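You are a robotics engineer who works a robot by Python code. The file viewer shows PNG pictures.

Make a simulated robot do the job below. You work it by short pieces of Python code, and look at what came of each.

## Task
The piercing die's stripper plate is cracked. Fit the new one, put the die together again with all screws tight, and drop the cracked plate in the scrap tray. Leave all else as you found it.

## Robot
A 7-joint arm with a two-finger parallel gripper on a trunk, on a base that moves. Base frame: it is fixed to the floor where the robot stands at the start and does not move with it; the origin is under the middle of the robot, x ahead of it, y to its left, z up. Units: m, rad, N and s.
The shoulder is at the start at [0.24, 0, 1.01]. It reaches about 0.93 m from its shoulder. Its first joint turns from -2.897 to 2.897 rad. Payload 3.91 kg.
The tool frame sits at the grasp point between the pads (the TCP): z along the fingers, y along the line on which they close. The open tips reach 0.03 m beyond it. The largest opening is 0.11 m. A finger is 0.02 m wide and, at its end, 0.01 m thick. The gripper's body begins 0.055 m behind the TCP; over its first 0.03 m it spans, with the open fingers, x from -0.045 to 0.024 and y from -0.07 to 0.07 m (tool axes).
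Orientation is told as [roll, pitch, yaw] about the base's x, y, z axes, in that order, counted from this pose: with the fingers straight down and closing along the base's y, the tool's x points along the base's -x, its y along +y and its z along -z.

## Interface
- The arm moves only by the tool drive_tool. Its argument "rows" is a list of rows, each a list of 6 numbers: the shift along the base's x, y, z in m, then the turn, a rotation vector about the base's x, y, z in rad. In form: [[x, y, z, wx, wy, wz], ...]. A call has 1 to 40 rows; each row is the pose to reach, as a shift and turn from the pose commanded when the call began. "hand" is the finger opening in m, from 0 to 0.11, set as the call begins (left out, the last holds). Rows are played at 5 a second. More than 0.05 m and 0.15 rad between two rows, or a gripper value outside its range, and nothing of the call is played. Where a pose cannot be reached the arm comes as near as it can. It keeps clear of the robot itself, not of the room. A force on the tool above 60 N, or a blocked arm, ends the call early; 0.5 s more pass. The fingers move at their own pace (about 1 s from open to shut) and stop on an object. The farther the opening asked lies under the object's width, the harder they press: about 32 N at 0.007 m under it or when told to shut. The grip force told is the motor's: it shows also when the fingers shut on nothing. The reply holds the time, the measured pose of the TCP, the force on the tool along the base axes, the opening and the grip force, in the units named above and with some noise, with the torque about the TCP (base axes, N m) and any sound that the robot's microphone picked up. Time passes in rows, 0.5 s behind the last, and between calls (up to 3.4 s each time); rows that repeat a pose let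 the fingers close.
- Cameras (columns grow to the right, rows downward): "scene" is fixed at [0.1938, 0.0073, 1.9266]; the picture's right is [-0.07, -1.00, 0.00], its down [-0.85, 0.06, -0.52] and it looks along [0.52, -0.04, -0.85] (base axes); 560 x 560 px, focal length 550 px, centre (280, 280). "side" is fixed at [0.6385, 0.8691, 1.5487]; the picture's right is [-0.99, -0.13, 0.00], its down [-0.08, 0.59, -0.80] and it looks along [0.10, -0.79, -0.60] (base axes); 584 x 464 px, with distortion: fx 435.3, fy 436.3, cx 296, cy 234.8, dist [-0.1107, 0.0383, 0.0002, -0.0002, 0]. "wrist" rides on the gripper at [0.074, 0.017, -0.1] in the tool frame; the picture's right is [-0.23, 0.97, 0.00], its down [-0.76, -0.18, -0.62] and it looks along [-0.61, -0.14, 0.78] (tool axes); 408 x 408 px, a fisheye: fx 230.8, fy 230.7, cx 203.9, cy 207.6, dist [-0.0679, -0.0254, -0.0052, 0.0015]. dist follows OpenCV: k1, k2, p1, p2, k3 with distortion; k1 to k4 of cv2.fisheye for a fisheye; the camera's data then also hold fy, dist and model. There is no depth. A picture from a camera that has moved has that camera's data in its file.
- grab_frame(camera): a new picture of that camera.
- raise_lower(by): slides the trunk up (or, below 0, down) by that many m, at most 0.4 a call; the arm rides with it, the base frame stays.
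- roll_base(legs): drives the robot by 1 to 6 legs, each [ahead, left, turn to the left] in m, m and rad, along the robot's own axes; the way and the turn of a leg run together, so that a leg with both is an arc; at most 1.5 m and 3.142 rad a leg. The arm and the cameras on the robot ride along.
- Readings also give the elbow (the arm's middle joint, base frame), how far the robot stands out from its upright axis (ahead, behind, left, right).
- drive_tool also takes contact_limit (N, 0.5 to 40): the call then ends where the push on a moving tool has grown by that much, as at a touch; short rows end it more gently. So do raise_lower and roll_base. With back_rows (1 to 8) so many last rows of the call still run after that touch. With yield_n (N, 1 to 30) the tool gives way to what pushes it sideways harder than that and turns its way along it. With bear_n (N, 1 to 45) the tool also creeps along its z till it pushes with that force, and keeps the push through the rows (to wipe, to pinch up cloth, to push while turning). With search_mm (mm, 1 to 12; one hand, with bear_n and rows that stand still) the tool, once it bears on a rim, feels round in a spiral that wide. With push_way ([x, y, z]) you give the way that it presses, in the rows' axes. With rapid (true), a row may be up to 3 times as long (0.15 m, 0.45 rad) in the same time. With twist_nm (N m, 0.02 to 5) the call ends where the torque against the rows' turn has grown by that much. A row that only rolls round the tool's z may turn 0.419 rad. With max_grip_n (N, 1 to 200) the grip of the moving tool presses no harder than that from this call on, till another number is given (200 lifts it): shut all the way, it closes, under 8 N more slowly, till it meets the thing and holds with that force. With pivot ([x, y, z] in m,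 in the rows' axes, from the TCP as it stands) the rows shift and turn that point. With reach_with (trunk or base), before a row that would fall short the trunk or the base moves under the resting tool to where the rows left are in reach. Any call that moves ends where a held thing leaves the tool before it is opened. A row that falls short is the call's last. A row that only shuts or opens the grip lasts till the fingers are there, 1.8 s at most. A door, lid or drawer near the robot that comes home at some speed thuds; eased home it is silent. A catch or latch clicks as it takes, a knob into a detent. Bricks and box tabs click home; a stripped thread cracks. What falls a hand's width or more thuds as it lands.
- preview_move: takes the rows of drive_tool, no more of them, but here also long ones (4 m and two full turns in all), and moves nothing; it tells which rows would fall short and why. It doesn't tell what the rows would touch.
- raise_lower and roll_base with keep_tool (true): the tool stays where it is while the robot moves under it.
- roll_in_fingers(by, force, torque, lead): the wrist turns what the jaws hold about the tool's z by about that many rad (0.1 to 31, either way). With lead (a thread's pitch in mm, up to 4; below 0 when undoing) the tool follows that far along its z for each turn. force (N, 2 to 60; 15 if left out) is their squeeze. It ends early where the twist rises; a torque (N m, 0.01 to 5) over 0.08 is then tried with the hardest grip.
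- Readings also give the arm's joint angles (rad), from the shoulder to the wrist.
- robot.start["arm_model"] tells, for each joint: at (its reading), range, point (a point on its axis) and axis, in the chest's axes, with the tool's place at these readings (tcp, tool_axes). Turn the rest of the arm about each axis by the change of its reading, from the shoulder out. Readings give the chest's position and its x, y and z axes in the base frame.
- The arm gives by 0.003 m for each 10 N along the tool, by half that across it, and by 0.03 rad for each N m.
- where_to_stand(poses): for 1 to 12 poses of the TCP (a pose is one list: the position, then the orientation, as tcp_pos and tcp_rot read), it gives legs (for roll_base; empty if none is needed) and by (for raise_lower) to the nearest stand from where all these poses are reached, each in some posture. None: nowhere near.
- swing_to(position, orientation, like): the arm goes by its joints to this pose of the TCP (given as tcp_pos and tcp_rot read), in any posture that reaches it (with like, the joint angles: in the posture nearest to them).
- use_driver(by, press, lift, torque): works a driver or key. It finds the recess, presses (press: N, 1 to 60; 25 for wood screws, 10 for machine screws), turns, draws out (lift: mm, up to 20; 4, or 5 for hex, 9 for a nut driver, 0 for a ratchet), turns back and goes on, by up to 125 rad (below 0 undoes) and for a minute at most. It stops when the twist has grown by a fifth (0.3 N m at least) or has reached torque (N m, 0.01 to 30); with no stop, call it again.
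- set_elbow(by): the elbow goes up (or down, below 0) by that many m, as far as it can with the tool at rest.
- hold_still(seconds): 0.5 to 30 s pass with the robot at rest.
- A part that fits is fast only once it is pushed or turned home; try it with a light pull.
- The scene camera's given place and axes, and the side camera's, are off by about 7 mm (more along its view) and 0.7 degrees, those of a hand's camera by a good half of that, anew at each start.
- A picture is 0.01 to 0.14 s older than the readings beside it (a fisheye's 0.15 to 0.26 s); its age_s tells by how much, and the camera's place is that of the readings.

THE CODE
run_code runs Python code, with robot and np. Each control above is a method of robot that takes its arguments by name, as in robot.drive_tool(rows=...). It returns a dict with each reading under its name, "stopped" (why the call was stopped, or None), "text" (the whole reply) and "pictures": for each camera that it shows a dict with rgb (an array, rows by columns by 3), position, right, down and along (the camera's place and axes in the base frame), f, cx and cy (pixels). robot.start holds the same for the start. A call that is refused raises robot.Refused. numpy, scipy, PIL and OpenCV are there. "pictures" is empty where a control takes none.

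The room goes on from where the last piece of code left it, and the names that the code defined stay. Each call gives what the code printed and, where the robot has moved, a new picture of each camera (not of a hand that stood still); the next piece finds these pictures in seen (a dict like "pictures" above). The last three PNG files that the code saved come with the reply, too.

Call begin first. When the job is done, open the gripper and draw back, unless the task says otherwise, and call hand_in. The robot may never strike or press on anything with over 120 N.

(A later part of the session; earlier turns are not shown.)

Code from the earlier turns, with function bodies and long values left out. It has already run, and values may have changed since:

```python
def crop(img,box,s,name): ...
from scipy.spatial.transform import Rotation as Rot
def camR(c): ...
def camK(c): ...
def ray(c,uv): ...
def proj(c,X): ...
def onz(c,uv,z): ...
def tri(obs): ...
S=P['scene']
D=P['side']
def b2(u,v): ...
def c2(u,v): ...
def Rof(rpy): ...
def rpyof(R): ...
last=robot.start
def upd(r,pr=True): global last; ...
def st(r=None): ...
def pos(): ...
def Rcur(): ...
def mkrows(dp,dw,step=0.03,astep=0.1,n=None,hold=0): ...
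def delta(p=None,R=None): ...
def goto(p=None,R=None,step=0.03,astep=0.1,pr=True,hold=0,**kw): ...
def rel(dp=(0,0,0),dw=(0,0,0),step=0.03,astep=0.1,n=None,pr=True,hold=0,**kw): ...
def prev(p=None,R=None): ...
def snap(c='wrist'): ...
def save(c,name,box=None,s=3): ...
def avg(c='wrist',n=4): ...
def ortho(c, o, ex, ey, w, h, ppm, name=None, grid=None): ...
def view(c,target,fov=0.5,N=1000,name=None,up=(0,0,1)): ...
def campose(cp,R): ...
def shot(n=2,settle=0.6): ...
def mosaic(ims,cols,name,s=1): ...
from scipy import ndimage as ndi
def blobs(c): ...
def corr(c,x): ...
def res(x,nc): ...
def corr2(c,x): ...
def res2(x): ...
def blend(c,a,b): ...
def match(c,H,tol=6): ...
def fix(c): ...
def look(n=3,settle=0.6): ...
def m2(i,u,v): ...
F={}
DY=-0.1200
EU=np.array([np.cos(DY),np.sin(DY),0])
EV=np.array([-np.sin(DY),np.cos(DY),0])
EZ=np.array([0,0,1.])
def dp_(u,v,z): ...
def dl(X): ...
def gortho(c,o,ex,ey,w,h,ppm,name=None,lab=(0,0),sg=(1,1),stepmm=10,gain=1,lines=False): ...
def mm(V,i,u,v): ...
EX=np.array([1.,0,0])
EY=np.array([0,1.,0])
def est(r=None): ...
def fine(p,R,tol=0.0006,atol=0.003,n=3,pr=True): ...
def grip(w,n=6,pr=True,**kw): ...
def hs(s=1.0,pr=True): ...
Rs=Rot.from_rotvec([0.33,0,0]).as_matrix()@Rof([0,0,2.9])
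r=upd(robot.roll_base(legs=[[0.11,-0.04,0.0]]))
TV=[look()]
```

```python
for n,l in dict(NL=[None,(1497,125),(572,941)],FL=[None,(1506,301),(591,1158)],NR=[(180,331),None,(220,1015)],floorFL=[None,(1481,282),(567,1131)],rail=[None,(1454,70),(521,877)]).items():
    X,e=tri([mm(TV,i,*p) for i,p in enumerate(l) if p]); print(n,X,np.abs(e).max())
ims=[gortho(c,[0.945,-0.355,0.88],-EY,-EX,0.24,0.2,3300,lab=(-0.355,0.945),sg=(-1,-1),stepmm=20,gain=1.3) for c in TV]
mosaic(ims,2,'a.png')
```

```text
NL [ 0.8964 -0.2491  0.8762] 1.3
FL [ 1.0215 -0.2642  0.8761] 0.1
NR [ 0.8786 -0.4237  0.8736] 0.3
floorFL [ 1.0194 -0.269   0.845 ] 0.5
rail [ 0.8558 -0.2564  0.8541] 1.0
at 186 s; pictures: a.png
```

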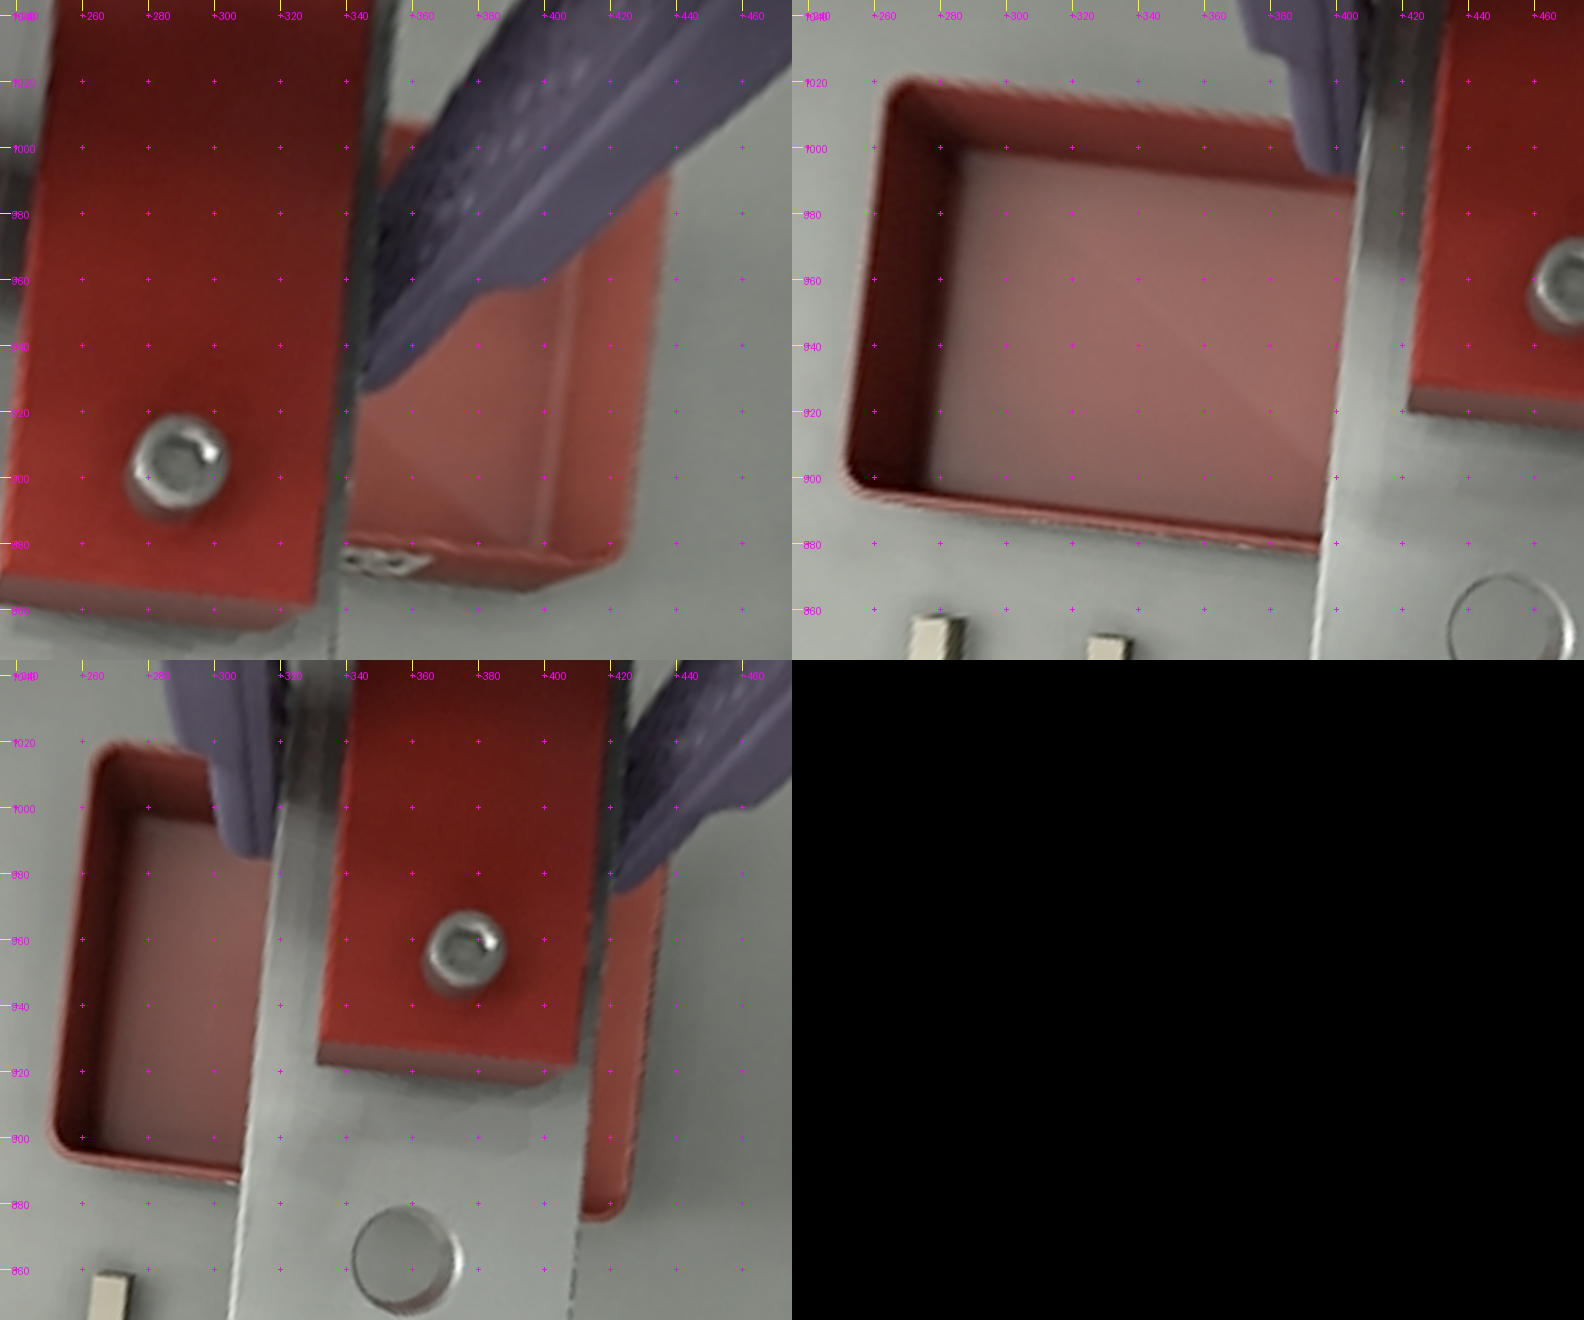

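```python
TRAY=np.array([0.949,-0.344,0.876])
goto([TRAY[0],TRAY[1],0.945],[0,0,-0.12],step=0.01)
fine([TRAY[0],TRAY[1],0.945],[0,0,-0.12],tol=0.001,atol=0.005,n=2)
rel((0,0,-0.033),step=0.003,contact_limit=4,hold=3)
rel((0,0,-0.016),step=0.0007,contact_limit=5)
hs(1)
```

```text
t 187.8 pos [0.9486, -0.3436, 0.9437] rot [-0.003, -0.001, -0.12] F [-0.9, -0.8, -9.2] T [0.03, 0.0, -0.01] w 0.0558 g 31.7 stop: None
   >> joints allow a turn about the tool's z of: [0.698, -5.236]
fine err [ 0.046   0.2861 -0.5656] [0.0031 0.0006 0.    ]
t 191.2 pos [0.9487, -0.3438, 0.9124] rot [-0.003, -0.001, -0.12] F [-0.5, 0.1, -10.8] T [0.0, 0.01, 0.03] w 0.0558 g 32.2 stop: None
   >> mean force: [-0.38, 0.06, -9.85]
   >> joints allow a turn about the tool's z of: [0.698, -5.236]
t 194.4 pos [0.947, -0.3427, 0.9051] rot [-0.002, -0.002, -0.12] F [-1.0, 0.6, -6.4] T [0.07, -0.08, 0.04] w 0.0558 g 31.8 stop: stopped in row 13: the force on the tool changed by as much as was asked; the commanded pose now lies on the row's line, as far along as the tool got
   >> joints allow a turn about the tool's z of: [0.698, -5.236]
   >> stopped in row 13: the force on the tool changed by as much as was asked; the commanded pose now lies on the row's line, as far along as the tool got
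t 195.4 pos [0.947, -0.3427, 0.9051] rot [-0.002, -0.002, -0.12] F [-0.3, -0.5, -7.2] T [0.09, -0.05, 0.0] w 0.0558 g 32.3 stop: None
   >> mean force: [-0.39, 0.21, -7.31]
at 195 s; pictures: scene, wrist, side
```

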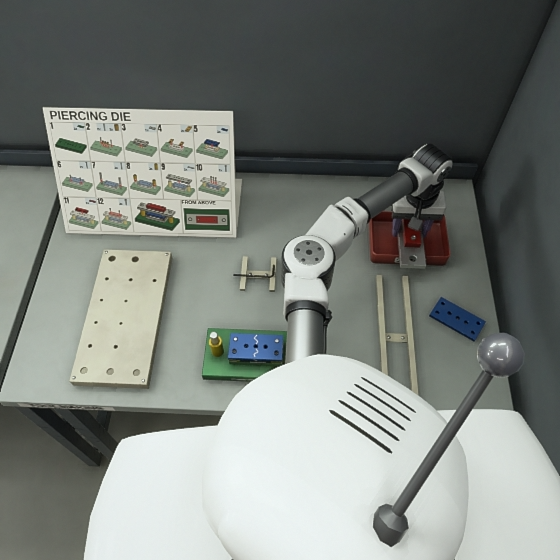

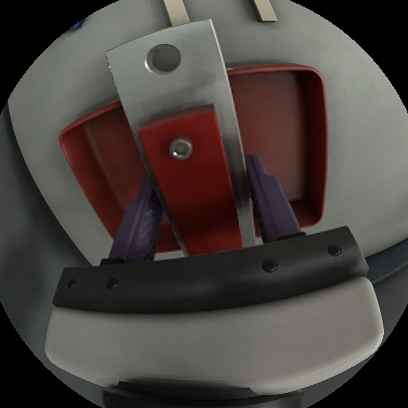

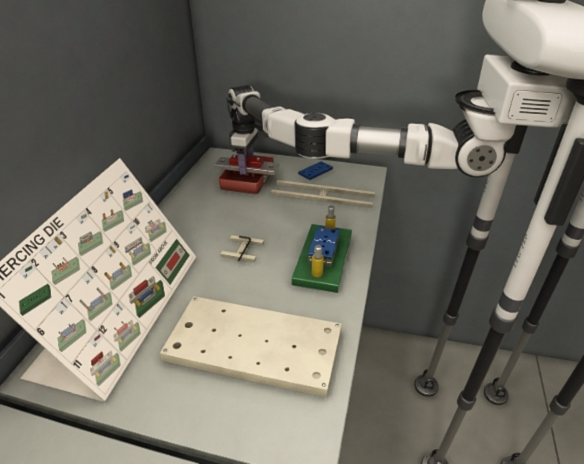

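```python
def mf(s=1.0):
    r=hs(s,False)
    return np.array(r.get('mean force',r['contact_force']))
for i in range(6):
    rel((0,0,-0.0007),pr=False); f=mf(); print(last['tcp_pos'],last['tcp_rot'],f,last['torque'])
    if f[2]>-0.5: break
```

```text
[0.9471, -0.3427, 0.9052] [-0.002, -0.002, -0.12] [-0.62 -0.2  -7.58] [0.07, -0.05, 0.02]
[0.9467, -0.3427, 0.9051] [-0.001, -0.002, -0.121] [ 1.59 -0.26 -5.19] [0.11, -0.07, -0.03]
[0.9466, -0.3427, 0.9051] [-0.001, -0.002, -0.121] [ 1.04 -0.29 -4.94] [0.1, -0.06, -0.04]
[0.9466, -0.3427, 0.9051] [-0.001, -0.002, -0.121] [-0.48  0.38 -2.63] [0.12, -0.03, 0.02]
[0.9466, -0.3426, 0.9051] [-0.001, -0.002, -0.121] [-0.18 -0.16 -0.16] [0.14, -0.02, -0.01]
at 202 s; pictures: scene, wrist, side
```

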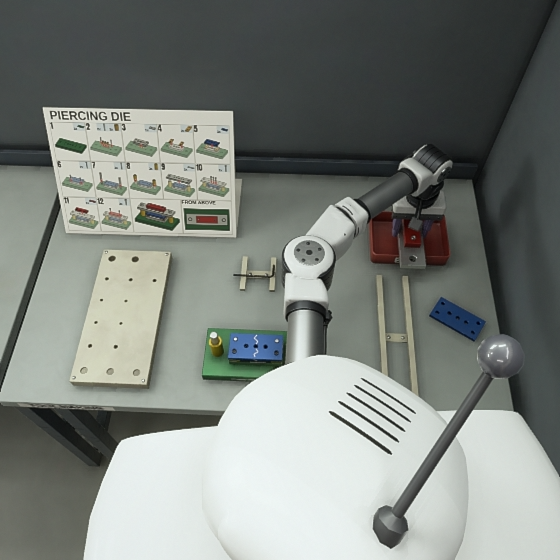

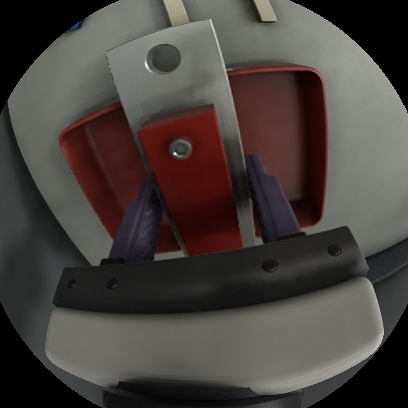

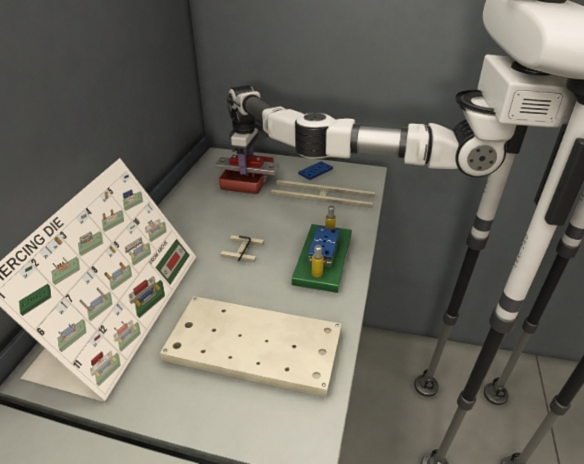

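```python
ctray_held=look(); PTRAY=ctray_held['tcp'].copy(); RTRAY=Rcur().copy()
grip(0.060,5); hs(1)
ctray_open=look()
grip(0.075,4)
mosaic([ctray_held,ctray_open],2,'a.png',2)
```

```text
t 204.9 pos [0.9472, -0.3436, 0.9052] rot [-0.003, -0.002, -0.119] F [-0.1, 0.0, 0.0] T [-0.02, 0.01, 0.01] w 0.0598 g 0.0 stop: None
   >> mean force: [0.01, -0.08, -1.54]
   >> joints allow a turn about the tool's z of: [0.698, -5.236]
t 205.9 pos [0.9472, -0.3436, 0.9052] rot [-0.003, -0.002, -0.119] F [0.1, -0.9, 0.6] T [0.03, 0.01, 0.03] w 0.0598 g 0.0 stop: None
   >> mean force: [0.1, -0.06, 0.21]
t 208.6 pos [0.9487, -0.3432, 0.9062] rot [-0.003, -0.002, -0.119] F [-0.8, -0.6, -0.1] T [-0.02, 0.0, 0.04] w 0.0749 g 0.1 stop: None
   >> mean force: [-0.09, -0.09, 0.09]
   >> joints allow a turn about the tool's z of: [0.698, -5.236]
at 209 s; pictures: scene, wrist, side, a.png
```

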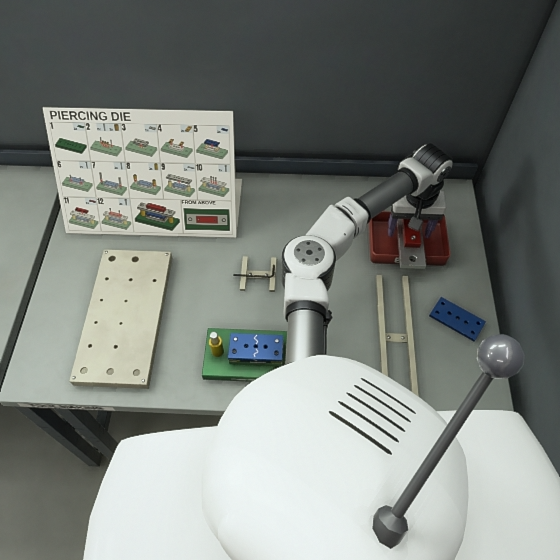

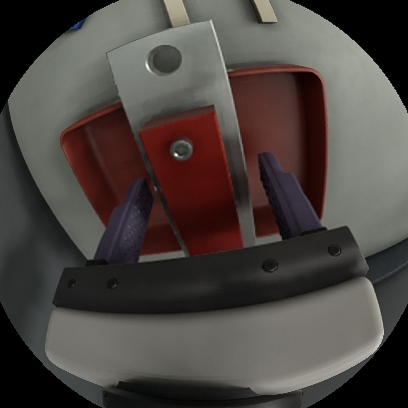

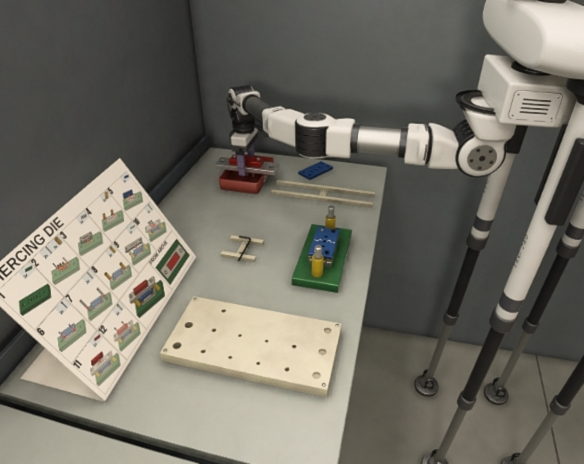

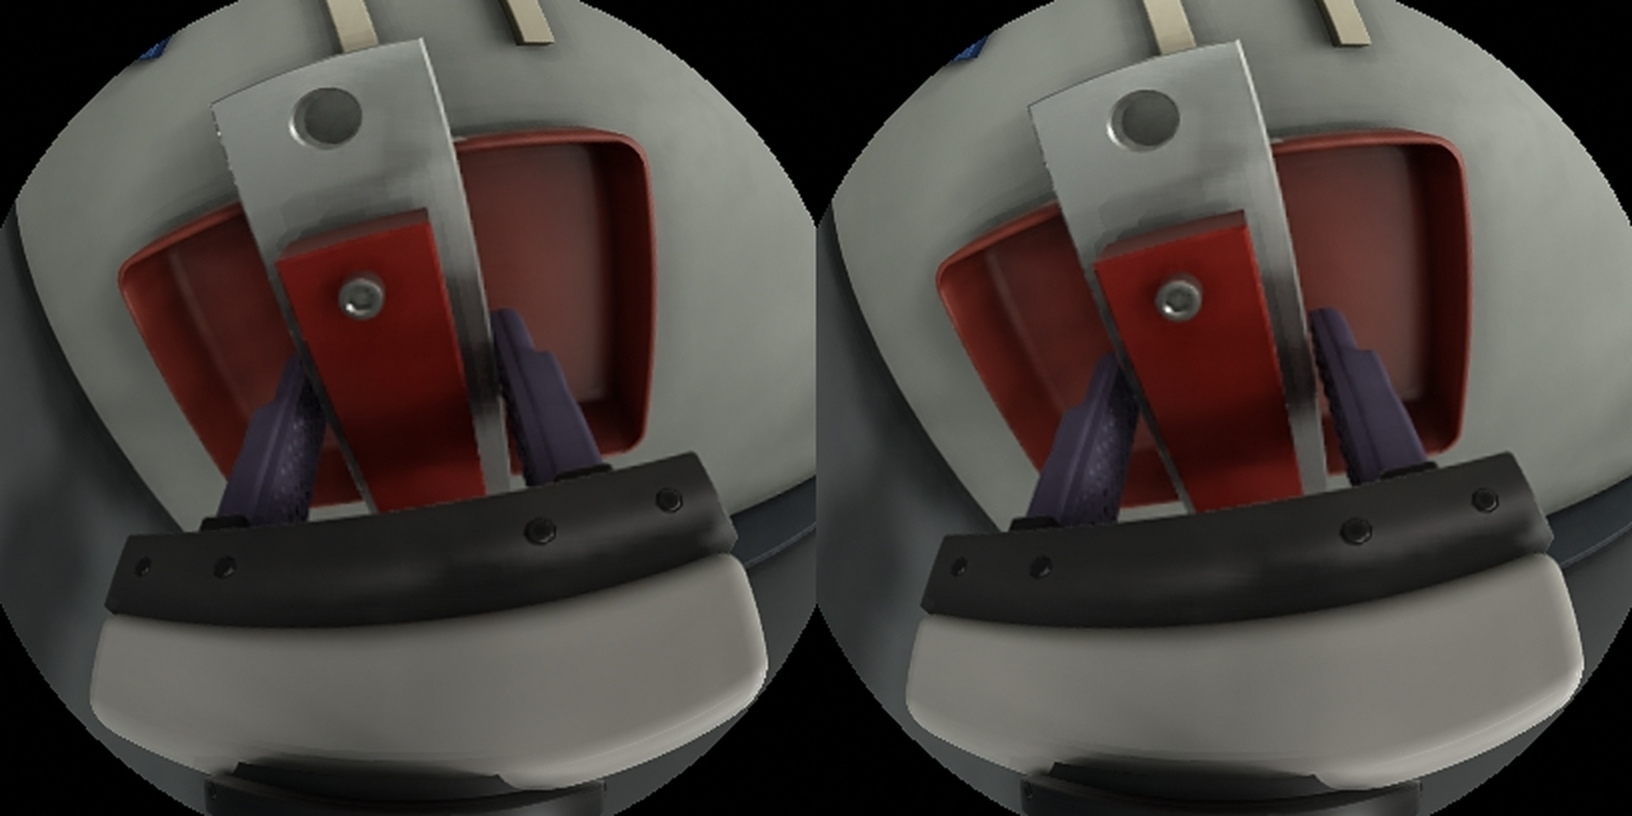

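```python
rel((0,0,0.05),step=0.01,pr=False); rel((0,0,0.09),pr=False)
SV=[]
goto([0.72,0.0,1.03],[0,0,DY],pr=False,hand=0.05)
for p,r in [(dp_(0.01,0,0.99),[0,0,DY]),(dp_(0,0.03,0.99),[0,0,DY+np.pi/2]),(dp_(-0.02,0,0.99),[0,0,DY+np.pi]),(dp_(-0.01,-0.03,0.99),[0,0,DY+1.5*np.pi])]:
    goto(p,r,astep=0.14,pr=False); SV.append(look()); print(last['tcp_pos'],last['tcp_rot'],last['joint angles'],last['elbow'],last['stopped'])
ims=[gortho(c,dp_(0,0,0.899),-EV,-EU,0.22,0.09,3700,sg=(-1,-1),gain=1.5) for c in SV]
mosaic(SV,2,'a.png',2);mosaic(ims,2,'b.png')
```

```text
[0.6825, 0.0297, 0.9924] [-0.002, 0.0, -0.121] [-1.386, 1.618, 1.398, 2.347, 1.415, 1.658, 2.288] [0.4497, 0.3071, 1.161] None
[0.6751, 0.0612, 0.9896] [0.007, -0.002, 1.457] [-1.489, 1.728, 1.452, 2.34, 1.374, 1.55, 0.826] [0.4154, 0.3136, 1.1986] None
[0.6512, 0.0338, 0.9905] [-0.001, 0.001, 3.019] [-1.497, 1.906, 1.487, 2.436, 1.292, 1.372, -0.803] [0.4105, 0.2947, 1.2596] None
[0.6596, 0.0019, 0.9908] [-0.002, 0.002, -1.692] [-1.393, 1.913, 1.491, 2.428, 1.285, 1.368, -2.47] [0.444, 0.286, 1.2596] None
at 226 s; pictures: scene, wrist, side, a.png, b.png
```

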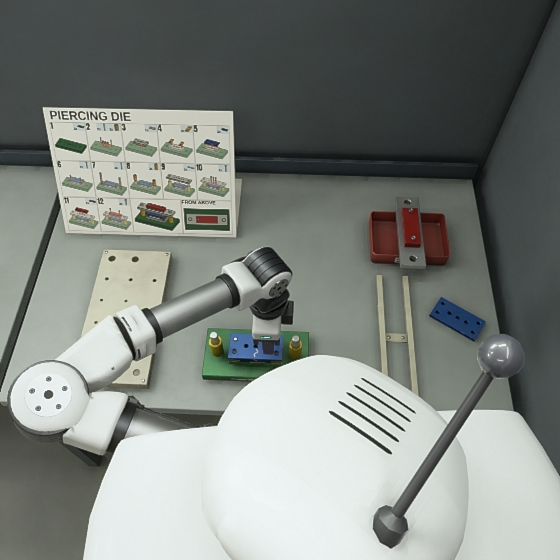

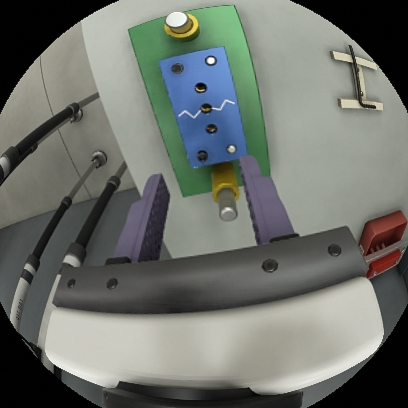

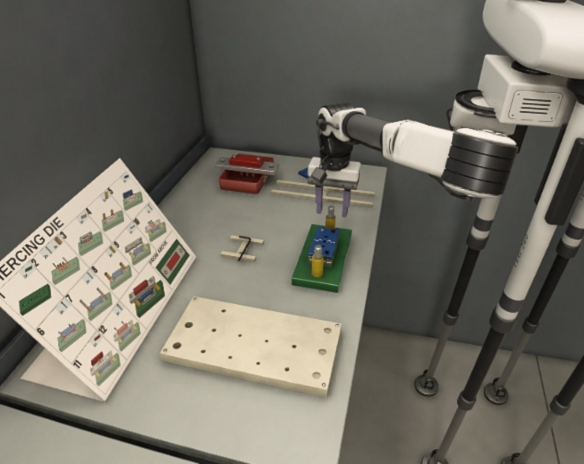

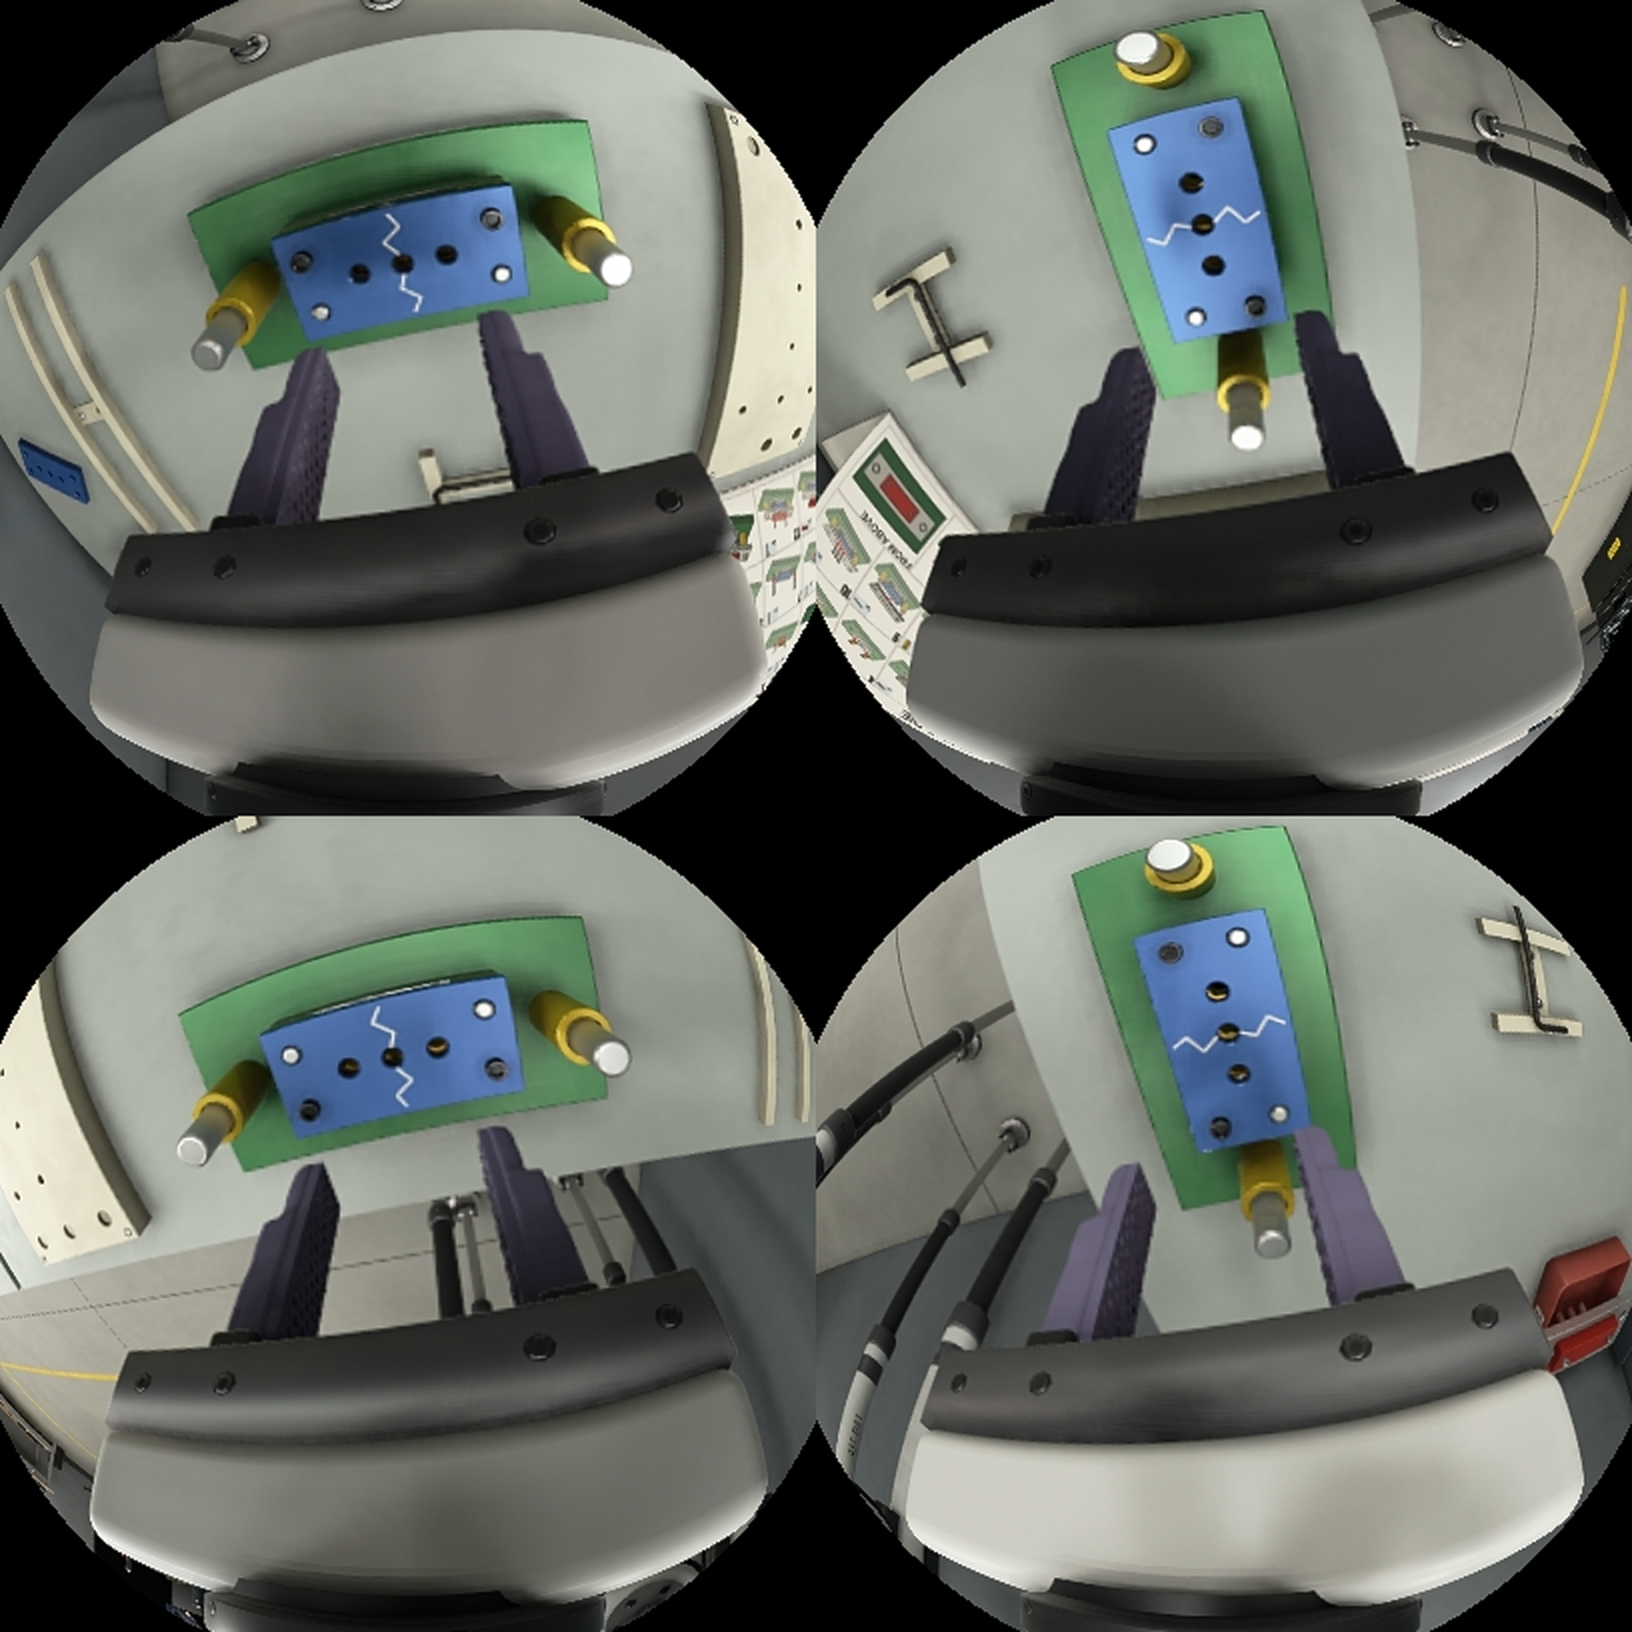

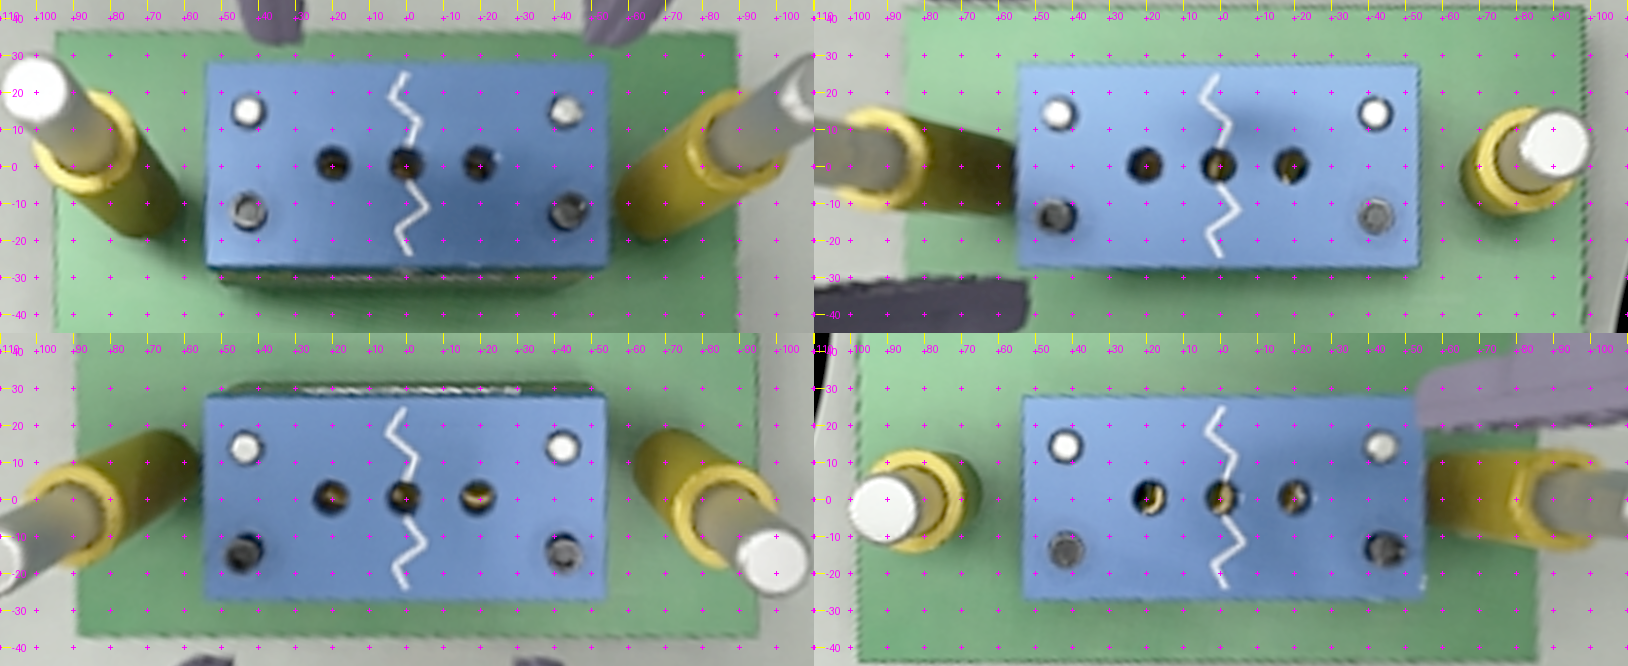

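```python
for n,l in dict(sL=[(490,218),(1255,306),(310,1110),(1170,952)],sR=[(301,262),(1210,127),(498,1069),(1220,1128)],dL=[(502,274),(1197,317),(291,1056),(1238,936)],dR=[(320,312),(1144,144),(484,1009),(1279,1113)],
  c1=[(513,185),(1288,320),(297,1138),(1134,937)],c2=[(271,240),(1238,98),(524,1090),(1197,1152)],c3=[(528,295),(1176,342),(261,1036),(1266,909)],c4=[(309,342),(1108,130),(508,976),None],
  pL=[(617,269),(1248,437),(193,1151),(1169,856)],pR=[(207,353),(1137,47),(611,1057),(1272,1241)]).items():
    X,e=tri([mm(SV,i,*p) for i,p in enumerate(l) if p]); F['s'+n]=X; print(n,X,dl(X)*1000,np.abs(e).max())
goto(dp_(0.05,0,1.02),[0,0,DY+np.pi],astep=0.14,pr=False,hand=0.11)
Rv=Rof([0,-0.75,DY+np.pi]); tp=dp_(0.055,0,0.965); r=prev(tp,Rv)
if 'every' in r['text']:
    goto(tp,Rv); cfar2=look(6); print(dl(cfar2['position']))
    gortho(cfar2,dp_(-0.014,0,0.905),EV,-EZ,0.14,0.06,10000,'a.png',lab=(0,0.905),sg=(1,-1),gain=1.6,stepmm=5)
```

```text
sL [0.6637 0.0748 0.9027] [-13.5299  42.2306 902.6957] 0.6
sR [ 0.6538 -0.0092  0.9033] [-13.3558 -42.369  903.3491] 0.4
dL [0.691  0.072  0.9014] [ 13.892   42.6536 901.4078] 1.0
dR [ 0.6811 -0.0123  0.9006] [ 14.1321 -42.1719 900.6364] 0.6
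c1 [0.6521 0.0885 0.8996] [-26.6765  54.3988 899.5527] 0.9
c2 [ 0.6389 -0.0183  0.9002] [-27.0706 -53.2342 900.2413] 0.5
c3 [0.7057 0.081  0.9002] [ 27.3851  53.3682 900.2076] 1.6
c4 [ 0.693  -0.0255  0.9004] [ 27.5016 -53.904  900.4237] 1.3
pL [0.6817 0.1112 0.9454] [ -0.0685  80.437  945.3854] 1.1
pR [ 0.6626 -0.0488  0.9428] [  0.1258 -80.6659 942.8023] 0.9
every row is in reach
t 231.1 pos [0.7244, 0.0235, 0.9648] rot [0.0, -0.747, 3.024] F [0.7, 0.7, 0.8] T [0.03, -0.01, 0.01] w 0.1098 g 0.1 stop: None
   >> joints allow a turn about the tool's z of: [3.665, -2.618]
[ 0.1778 -0.0205  0.9883]
at 232 s; pictures: scene, wrist, side, a.png
```

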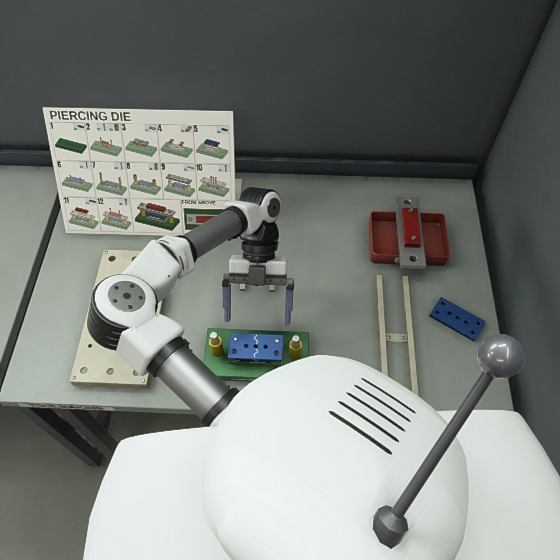

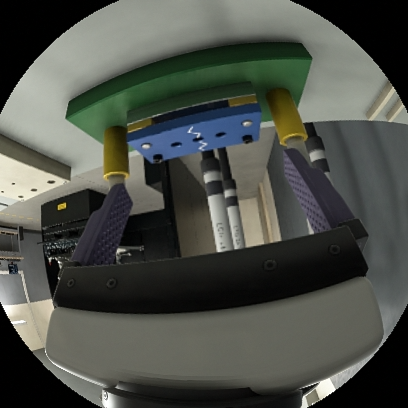

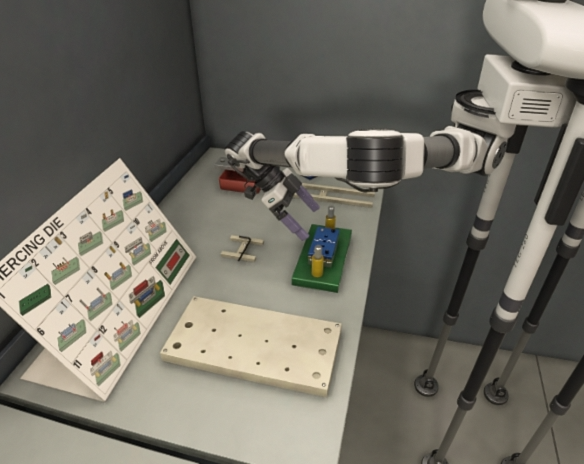

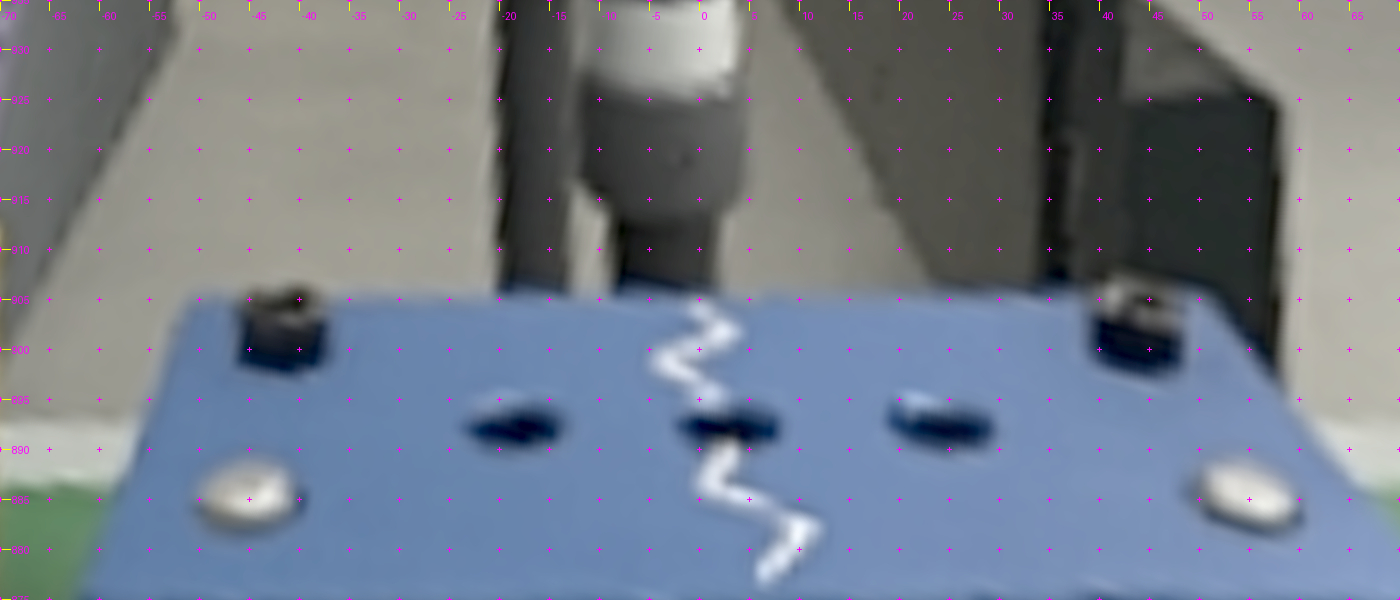

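```python
ZP=0.8995
def blobfit(c,X,rad=0.008,mode='notblue',ppm=5000,dbg=None):
    X=np.array(X,float)
    for it in range(2):
        im=ortho(c,X,EX,EY,2*rad+0.002,2*rad+0.002,ppm).astype(float)
        n=im.shape[0]; yy,xx=(np.mgrid[:n,:n]-n/2+.5)/ppm; rr=np.hypot(xx,yy)
        ring=(rr>rad-0.0012)&(rr<rad)
        if mode=='notblue': s=im[...,2]-im[...,0]
        elif mode=='dark': s=im.mean(2)
        elif mode=='bright': s=-im.mean(2)
        bg=np.median(s[ring]); fg=np.percentile(s[rr<rad*0.45],50)
        w=np.clip(((bg-s)/(bg-fg+1e-9)-0.3)/0.4,0,1)*(rr<rad-0.0008)
        w=np.maximum(w,ndi.binary_fill_holes(w>0.5)&~(w>0.5))
        X=X+np.array([(w*xx).sum(),(w*yy).sum(),0])/w.sum()
    if dbg is not None: dbg.append(np.hstack([im,np.repeat(w[...,None]*255,3,2)]).astype(np.uint8))
    return X,2*np.sqrt(w.sum()/np.pi)/ppm
FEAT=dict(sL=(-0.0139,0.0425,0.9022),sR=(-0.0139,-0.0425,0.9022),dL=(0.0139,0.0425,0.9003),dR=(0.0139,-0.0425,0.9003),pL=(0,0.0198,ZP),pR=(0,-0.0198,ZP))
def feats(c,names=FEAT,pr=True):
    o={}
    for n in names:
        X,d=blobfit(c,dp_(*FEAT[n])); o[n]=(dl(X)-FEAT[n])[:2]*1000
        if pr: print(n,np.round(o[n],2),'d%.1f'%(d*1000),end=' | ')
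    if pr: print()
    return o
for c in SV: feats(c)
goto(dp_(0.03,0,1.02),[0,0,DY+np.pi],pr=False,hand=0.022)
goto(dp_(-0.0139,0.0425,1.0),[0,0,DY+np.pi/2+0.5],astep=0.14,pr=False)
goto(dp_(-0.0139,0.0425,0.945),[0,0,DY+np.pi/2+0.5],step=0.01,contact_limit=5)
c=look(); feats(c); print(dl(c['tcp'])); save(c,'a.png')
```

```text
sL [ 0.65 -0.03] d10.1 | sR [ 0.71 -0.12] d10.3 | dL [ 0.25 -0.04] d9.0 | dR [ 0.2  -0.03] d8.9 | pL [0.26 0.05] d9.0 | pR [0.19 0.43] d8.9 | 
sL [0.15 0.81] d10.4 | sR [0.32 0.56] d9.7 | dL [-0.17  0.45] d8.9 | dR [0.07 0.67] d9.0 | pL [0.17 0.28] d9.2 | pR [0.03 0.8 ] d8.9 | 
sL [0.37 0.59] d10.3 | sR [0.29 0.4 ] d10.3 | dL [0.22 0.45] d9.0 | dR [0.45 0.59] d9.0 | pL [0.7  0.39] d8.9 | pR [0.71 0.7 ] d8.5 | 
sL [ 0.42 -0.73] d9.7 | sR [ 0.53 -0.61] d10.3 | dL [ 0.32 -0.53] d9.0 | dR [ 0.23 -0.23] d9.0 | pL [ 0.32 -0.71] d8.9 | pR [0.62 0.28] d8.5 | 
t 238.6 pos [0.6642, 0.0754, 0.9444] rot [0.001, 0.0, 1.953] F [-0.1, -0.5, -0.7] T [0.02, -0.01, -0.01] w 0.0221 g 0.0 stop: None
   >> joints allow a turn about the tool's z of: [2.618, -3.316]
sL [1.16 0.5 ] d10.6 | sR [0.98 0.35] d10.0 | dL [0.73 0.36] d9.0 | dR [0.87 0.64] d9.1 | pL [0.85 0.19] d9.0 | pR [0.88 0.62] d9.2 | 
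[-0.0137  0.0428  0.9445]
at 239 s; pictures: scene, wrist, side, a.png
```

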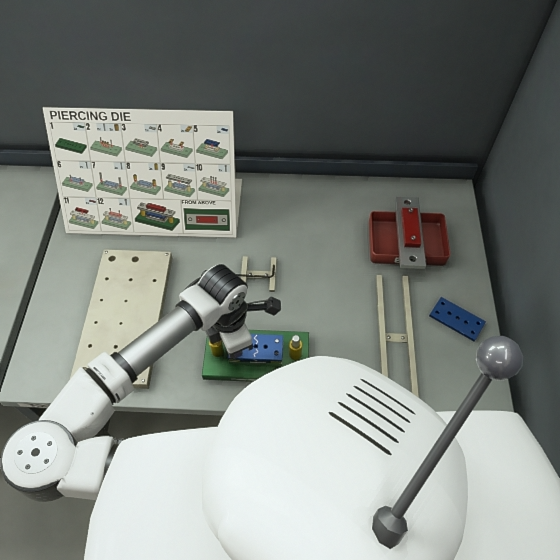

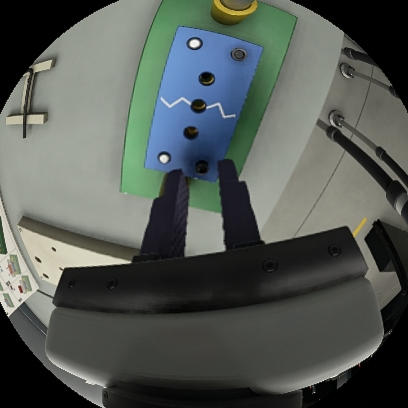

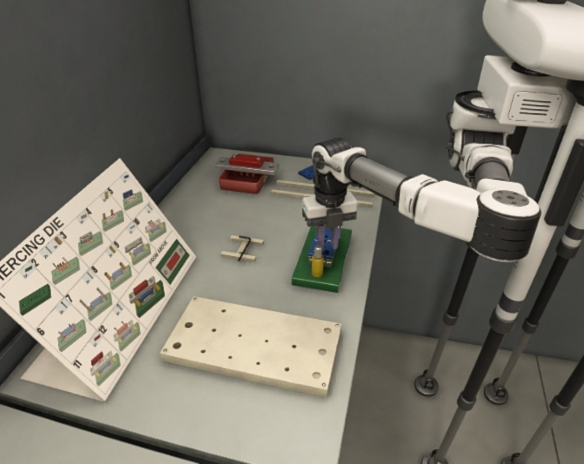

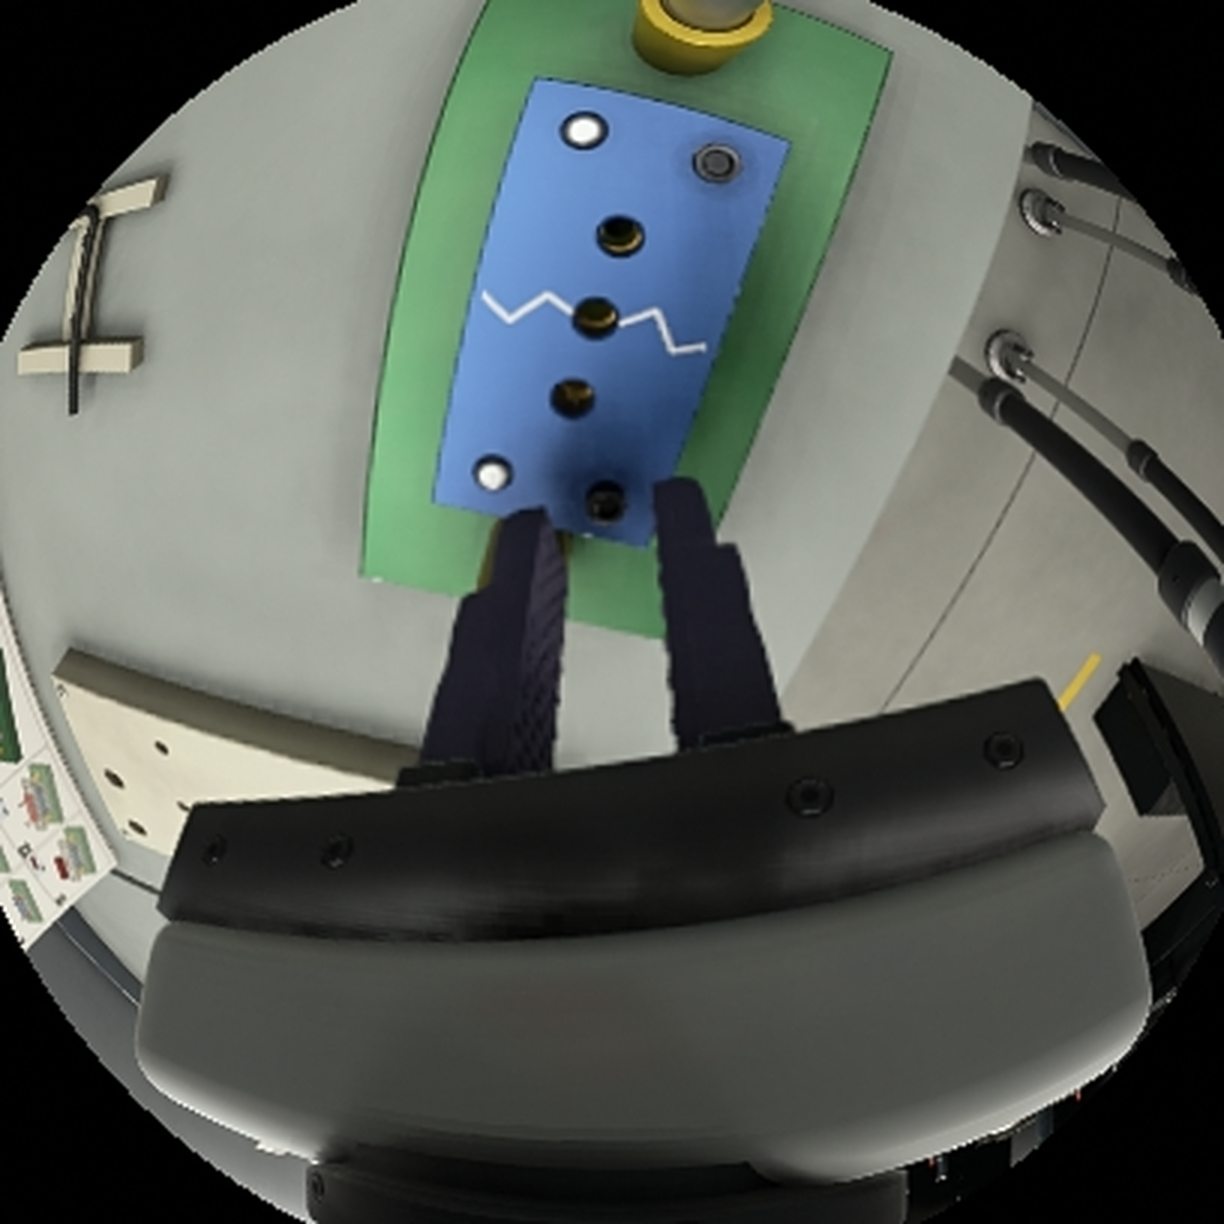

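```python
def axis_at(c,z):
    a=c['R'][:,2]; return c['tcp']+a*(z-c['tcp'][2])/a[2]
def dieoff(c,names=('dL','dR','pL','pR','sL','sR')):
    o=np.array(list(feats(c,names,False).values())); m=np.median(o,0)
    return (m[0]*EU+m[1]*EV)/1000
def servo(u,v,z,names,tol=0.0003,n=4):
    for i in range(n):
        c=look(2); e=dp_(u,v,z)+dieoff(c,names)-axis_at(c,z); e[2]=0
        print('servo err',np.round(e*1000,2),'z',round(c['tcp'][2],4),last['tcp_rot'])
        if np.linalg.norm(e)<tol: break
        rel(e*0.9,pr=False)
    return c
SU,SVv=-0.0137,0.0425
c=servo(SU,SVv,0.902,('dL','dR','pL','pR'))
rel((0,0,-0.018),step=0.0008,contact_limit=3); hs(0.5)
rel((0,0,0.0008),pr=False)
c=servo(SU,SVv,0.902,('dR','pL','pR','sR')); st(); save(c,'a.png',(140,110,270,240),8)
```

```text
servo err [0.85 0.1  0.  ] z 0.9445 [0.001, 0.002, 1.953]
servo err [-0.56  0.1   0.  ] z 0.9443 [0.001, 0.002, 1.953]
servo err [-0.51  0.07  0.  ] z 0.9443 [0.001, 0.002, 1.953]
servo err [0.44 0.15 0.  ] z 0.945 [0.001, 0.002, 1.953]
t 248.4 pos [0.6642, 0.0763, 0.9283] rot [0.001, 0.002, 1.953] F [0.2, 0.2, 0.0] T [0.01, -0.01, 0.0] w 0.0221 g 0.1 stop: stopped in row 23: the force on the tool changed by as much as was asked; the commanded pose now lies on the row's line, as far along as the tool got
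   >> joints allow a turn about the tool's z of: [2.618, -3.316]
   >> stopped in row 23: the force on the tool changed by as much as was asked; the commanded pose now lies on the row's line, as far along as the tool got
t 248.9 pos [0.6642, 0.0764, 0.9283] rot [0.001, 0.002, 1.953] F [0.2, 0.6, 0.3] T [-0.02, 0.04, 0.02] w 0.0221 g 0.0 stop: None
   >> mean force: [0.31, -0.26, 0.56]
servo err [-0.19 -0.18  0.  ] z 0.9297 [0.001, 0.002, 1.953]
t 249.9 pos [0.6641, 0.0752, 0.9293] rot [0.001, 0.002, 1.953] F [0.4, 0.1, 0.2] T [-0.01, 0.01, 0.0] w 0.0221 g 0.2 stop: None
   >> mean force: [-0.14, -0.06, 0.09]
at 250 s; pictures: scene, wrist, side, a.png
```

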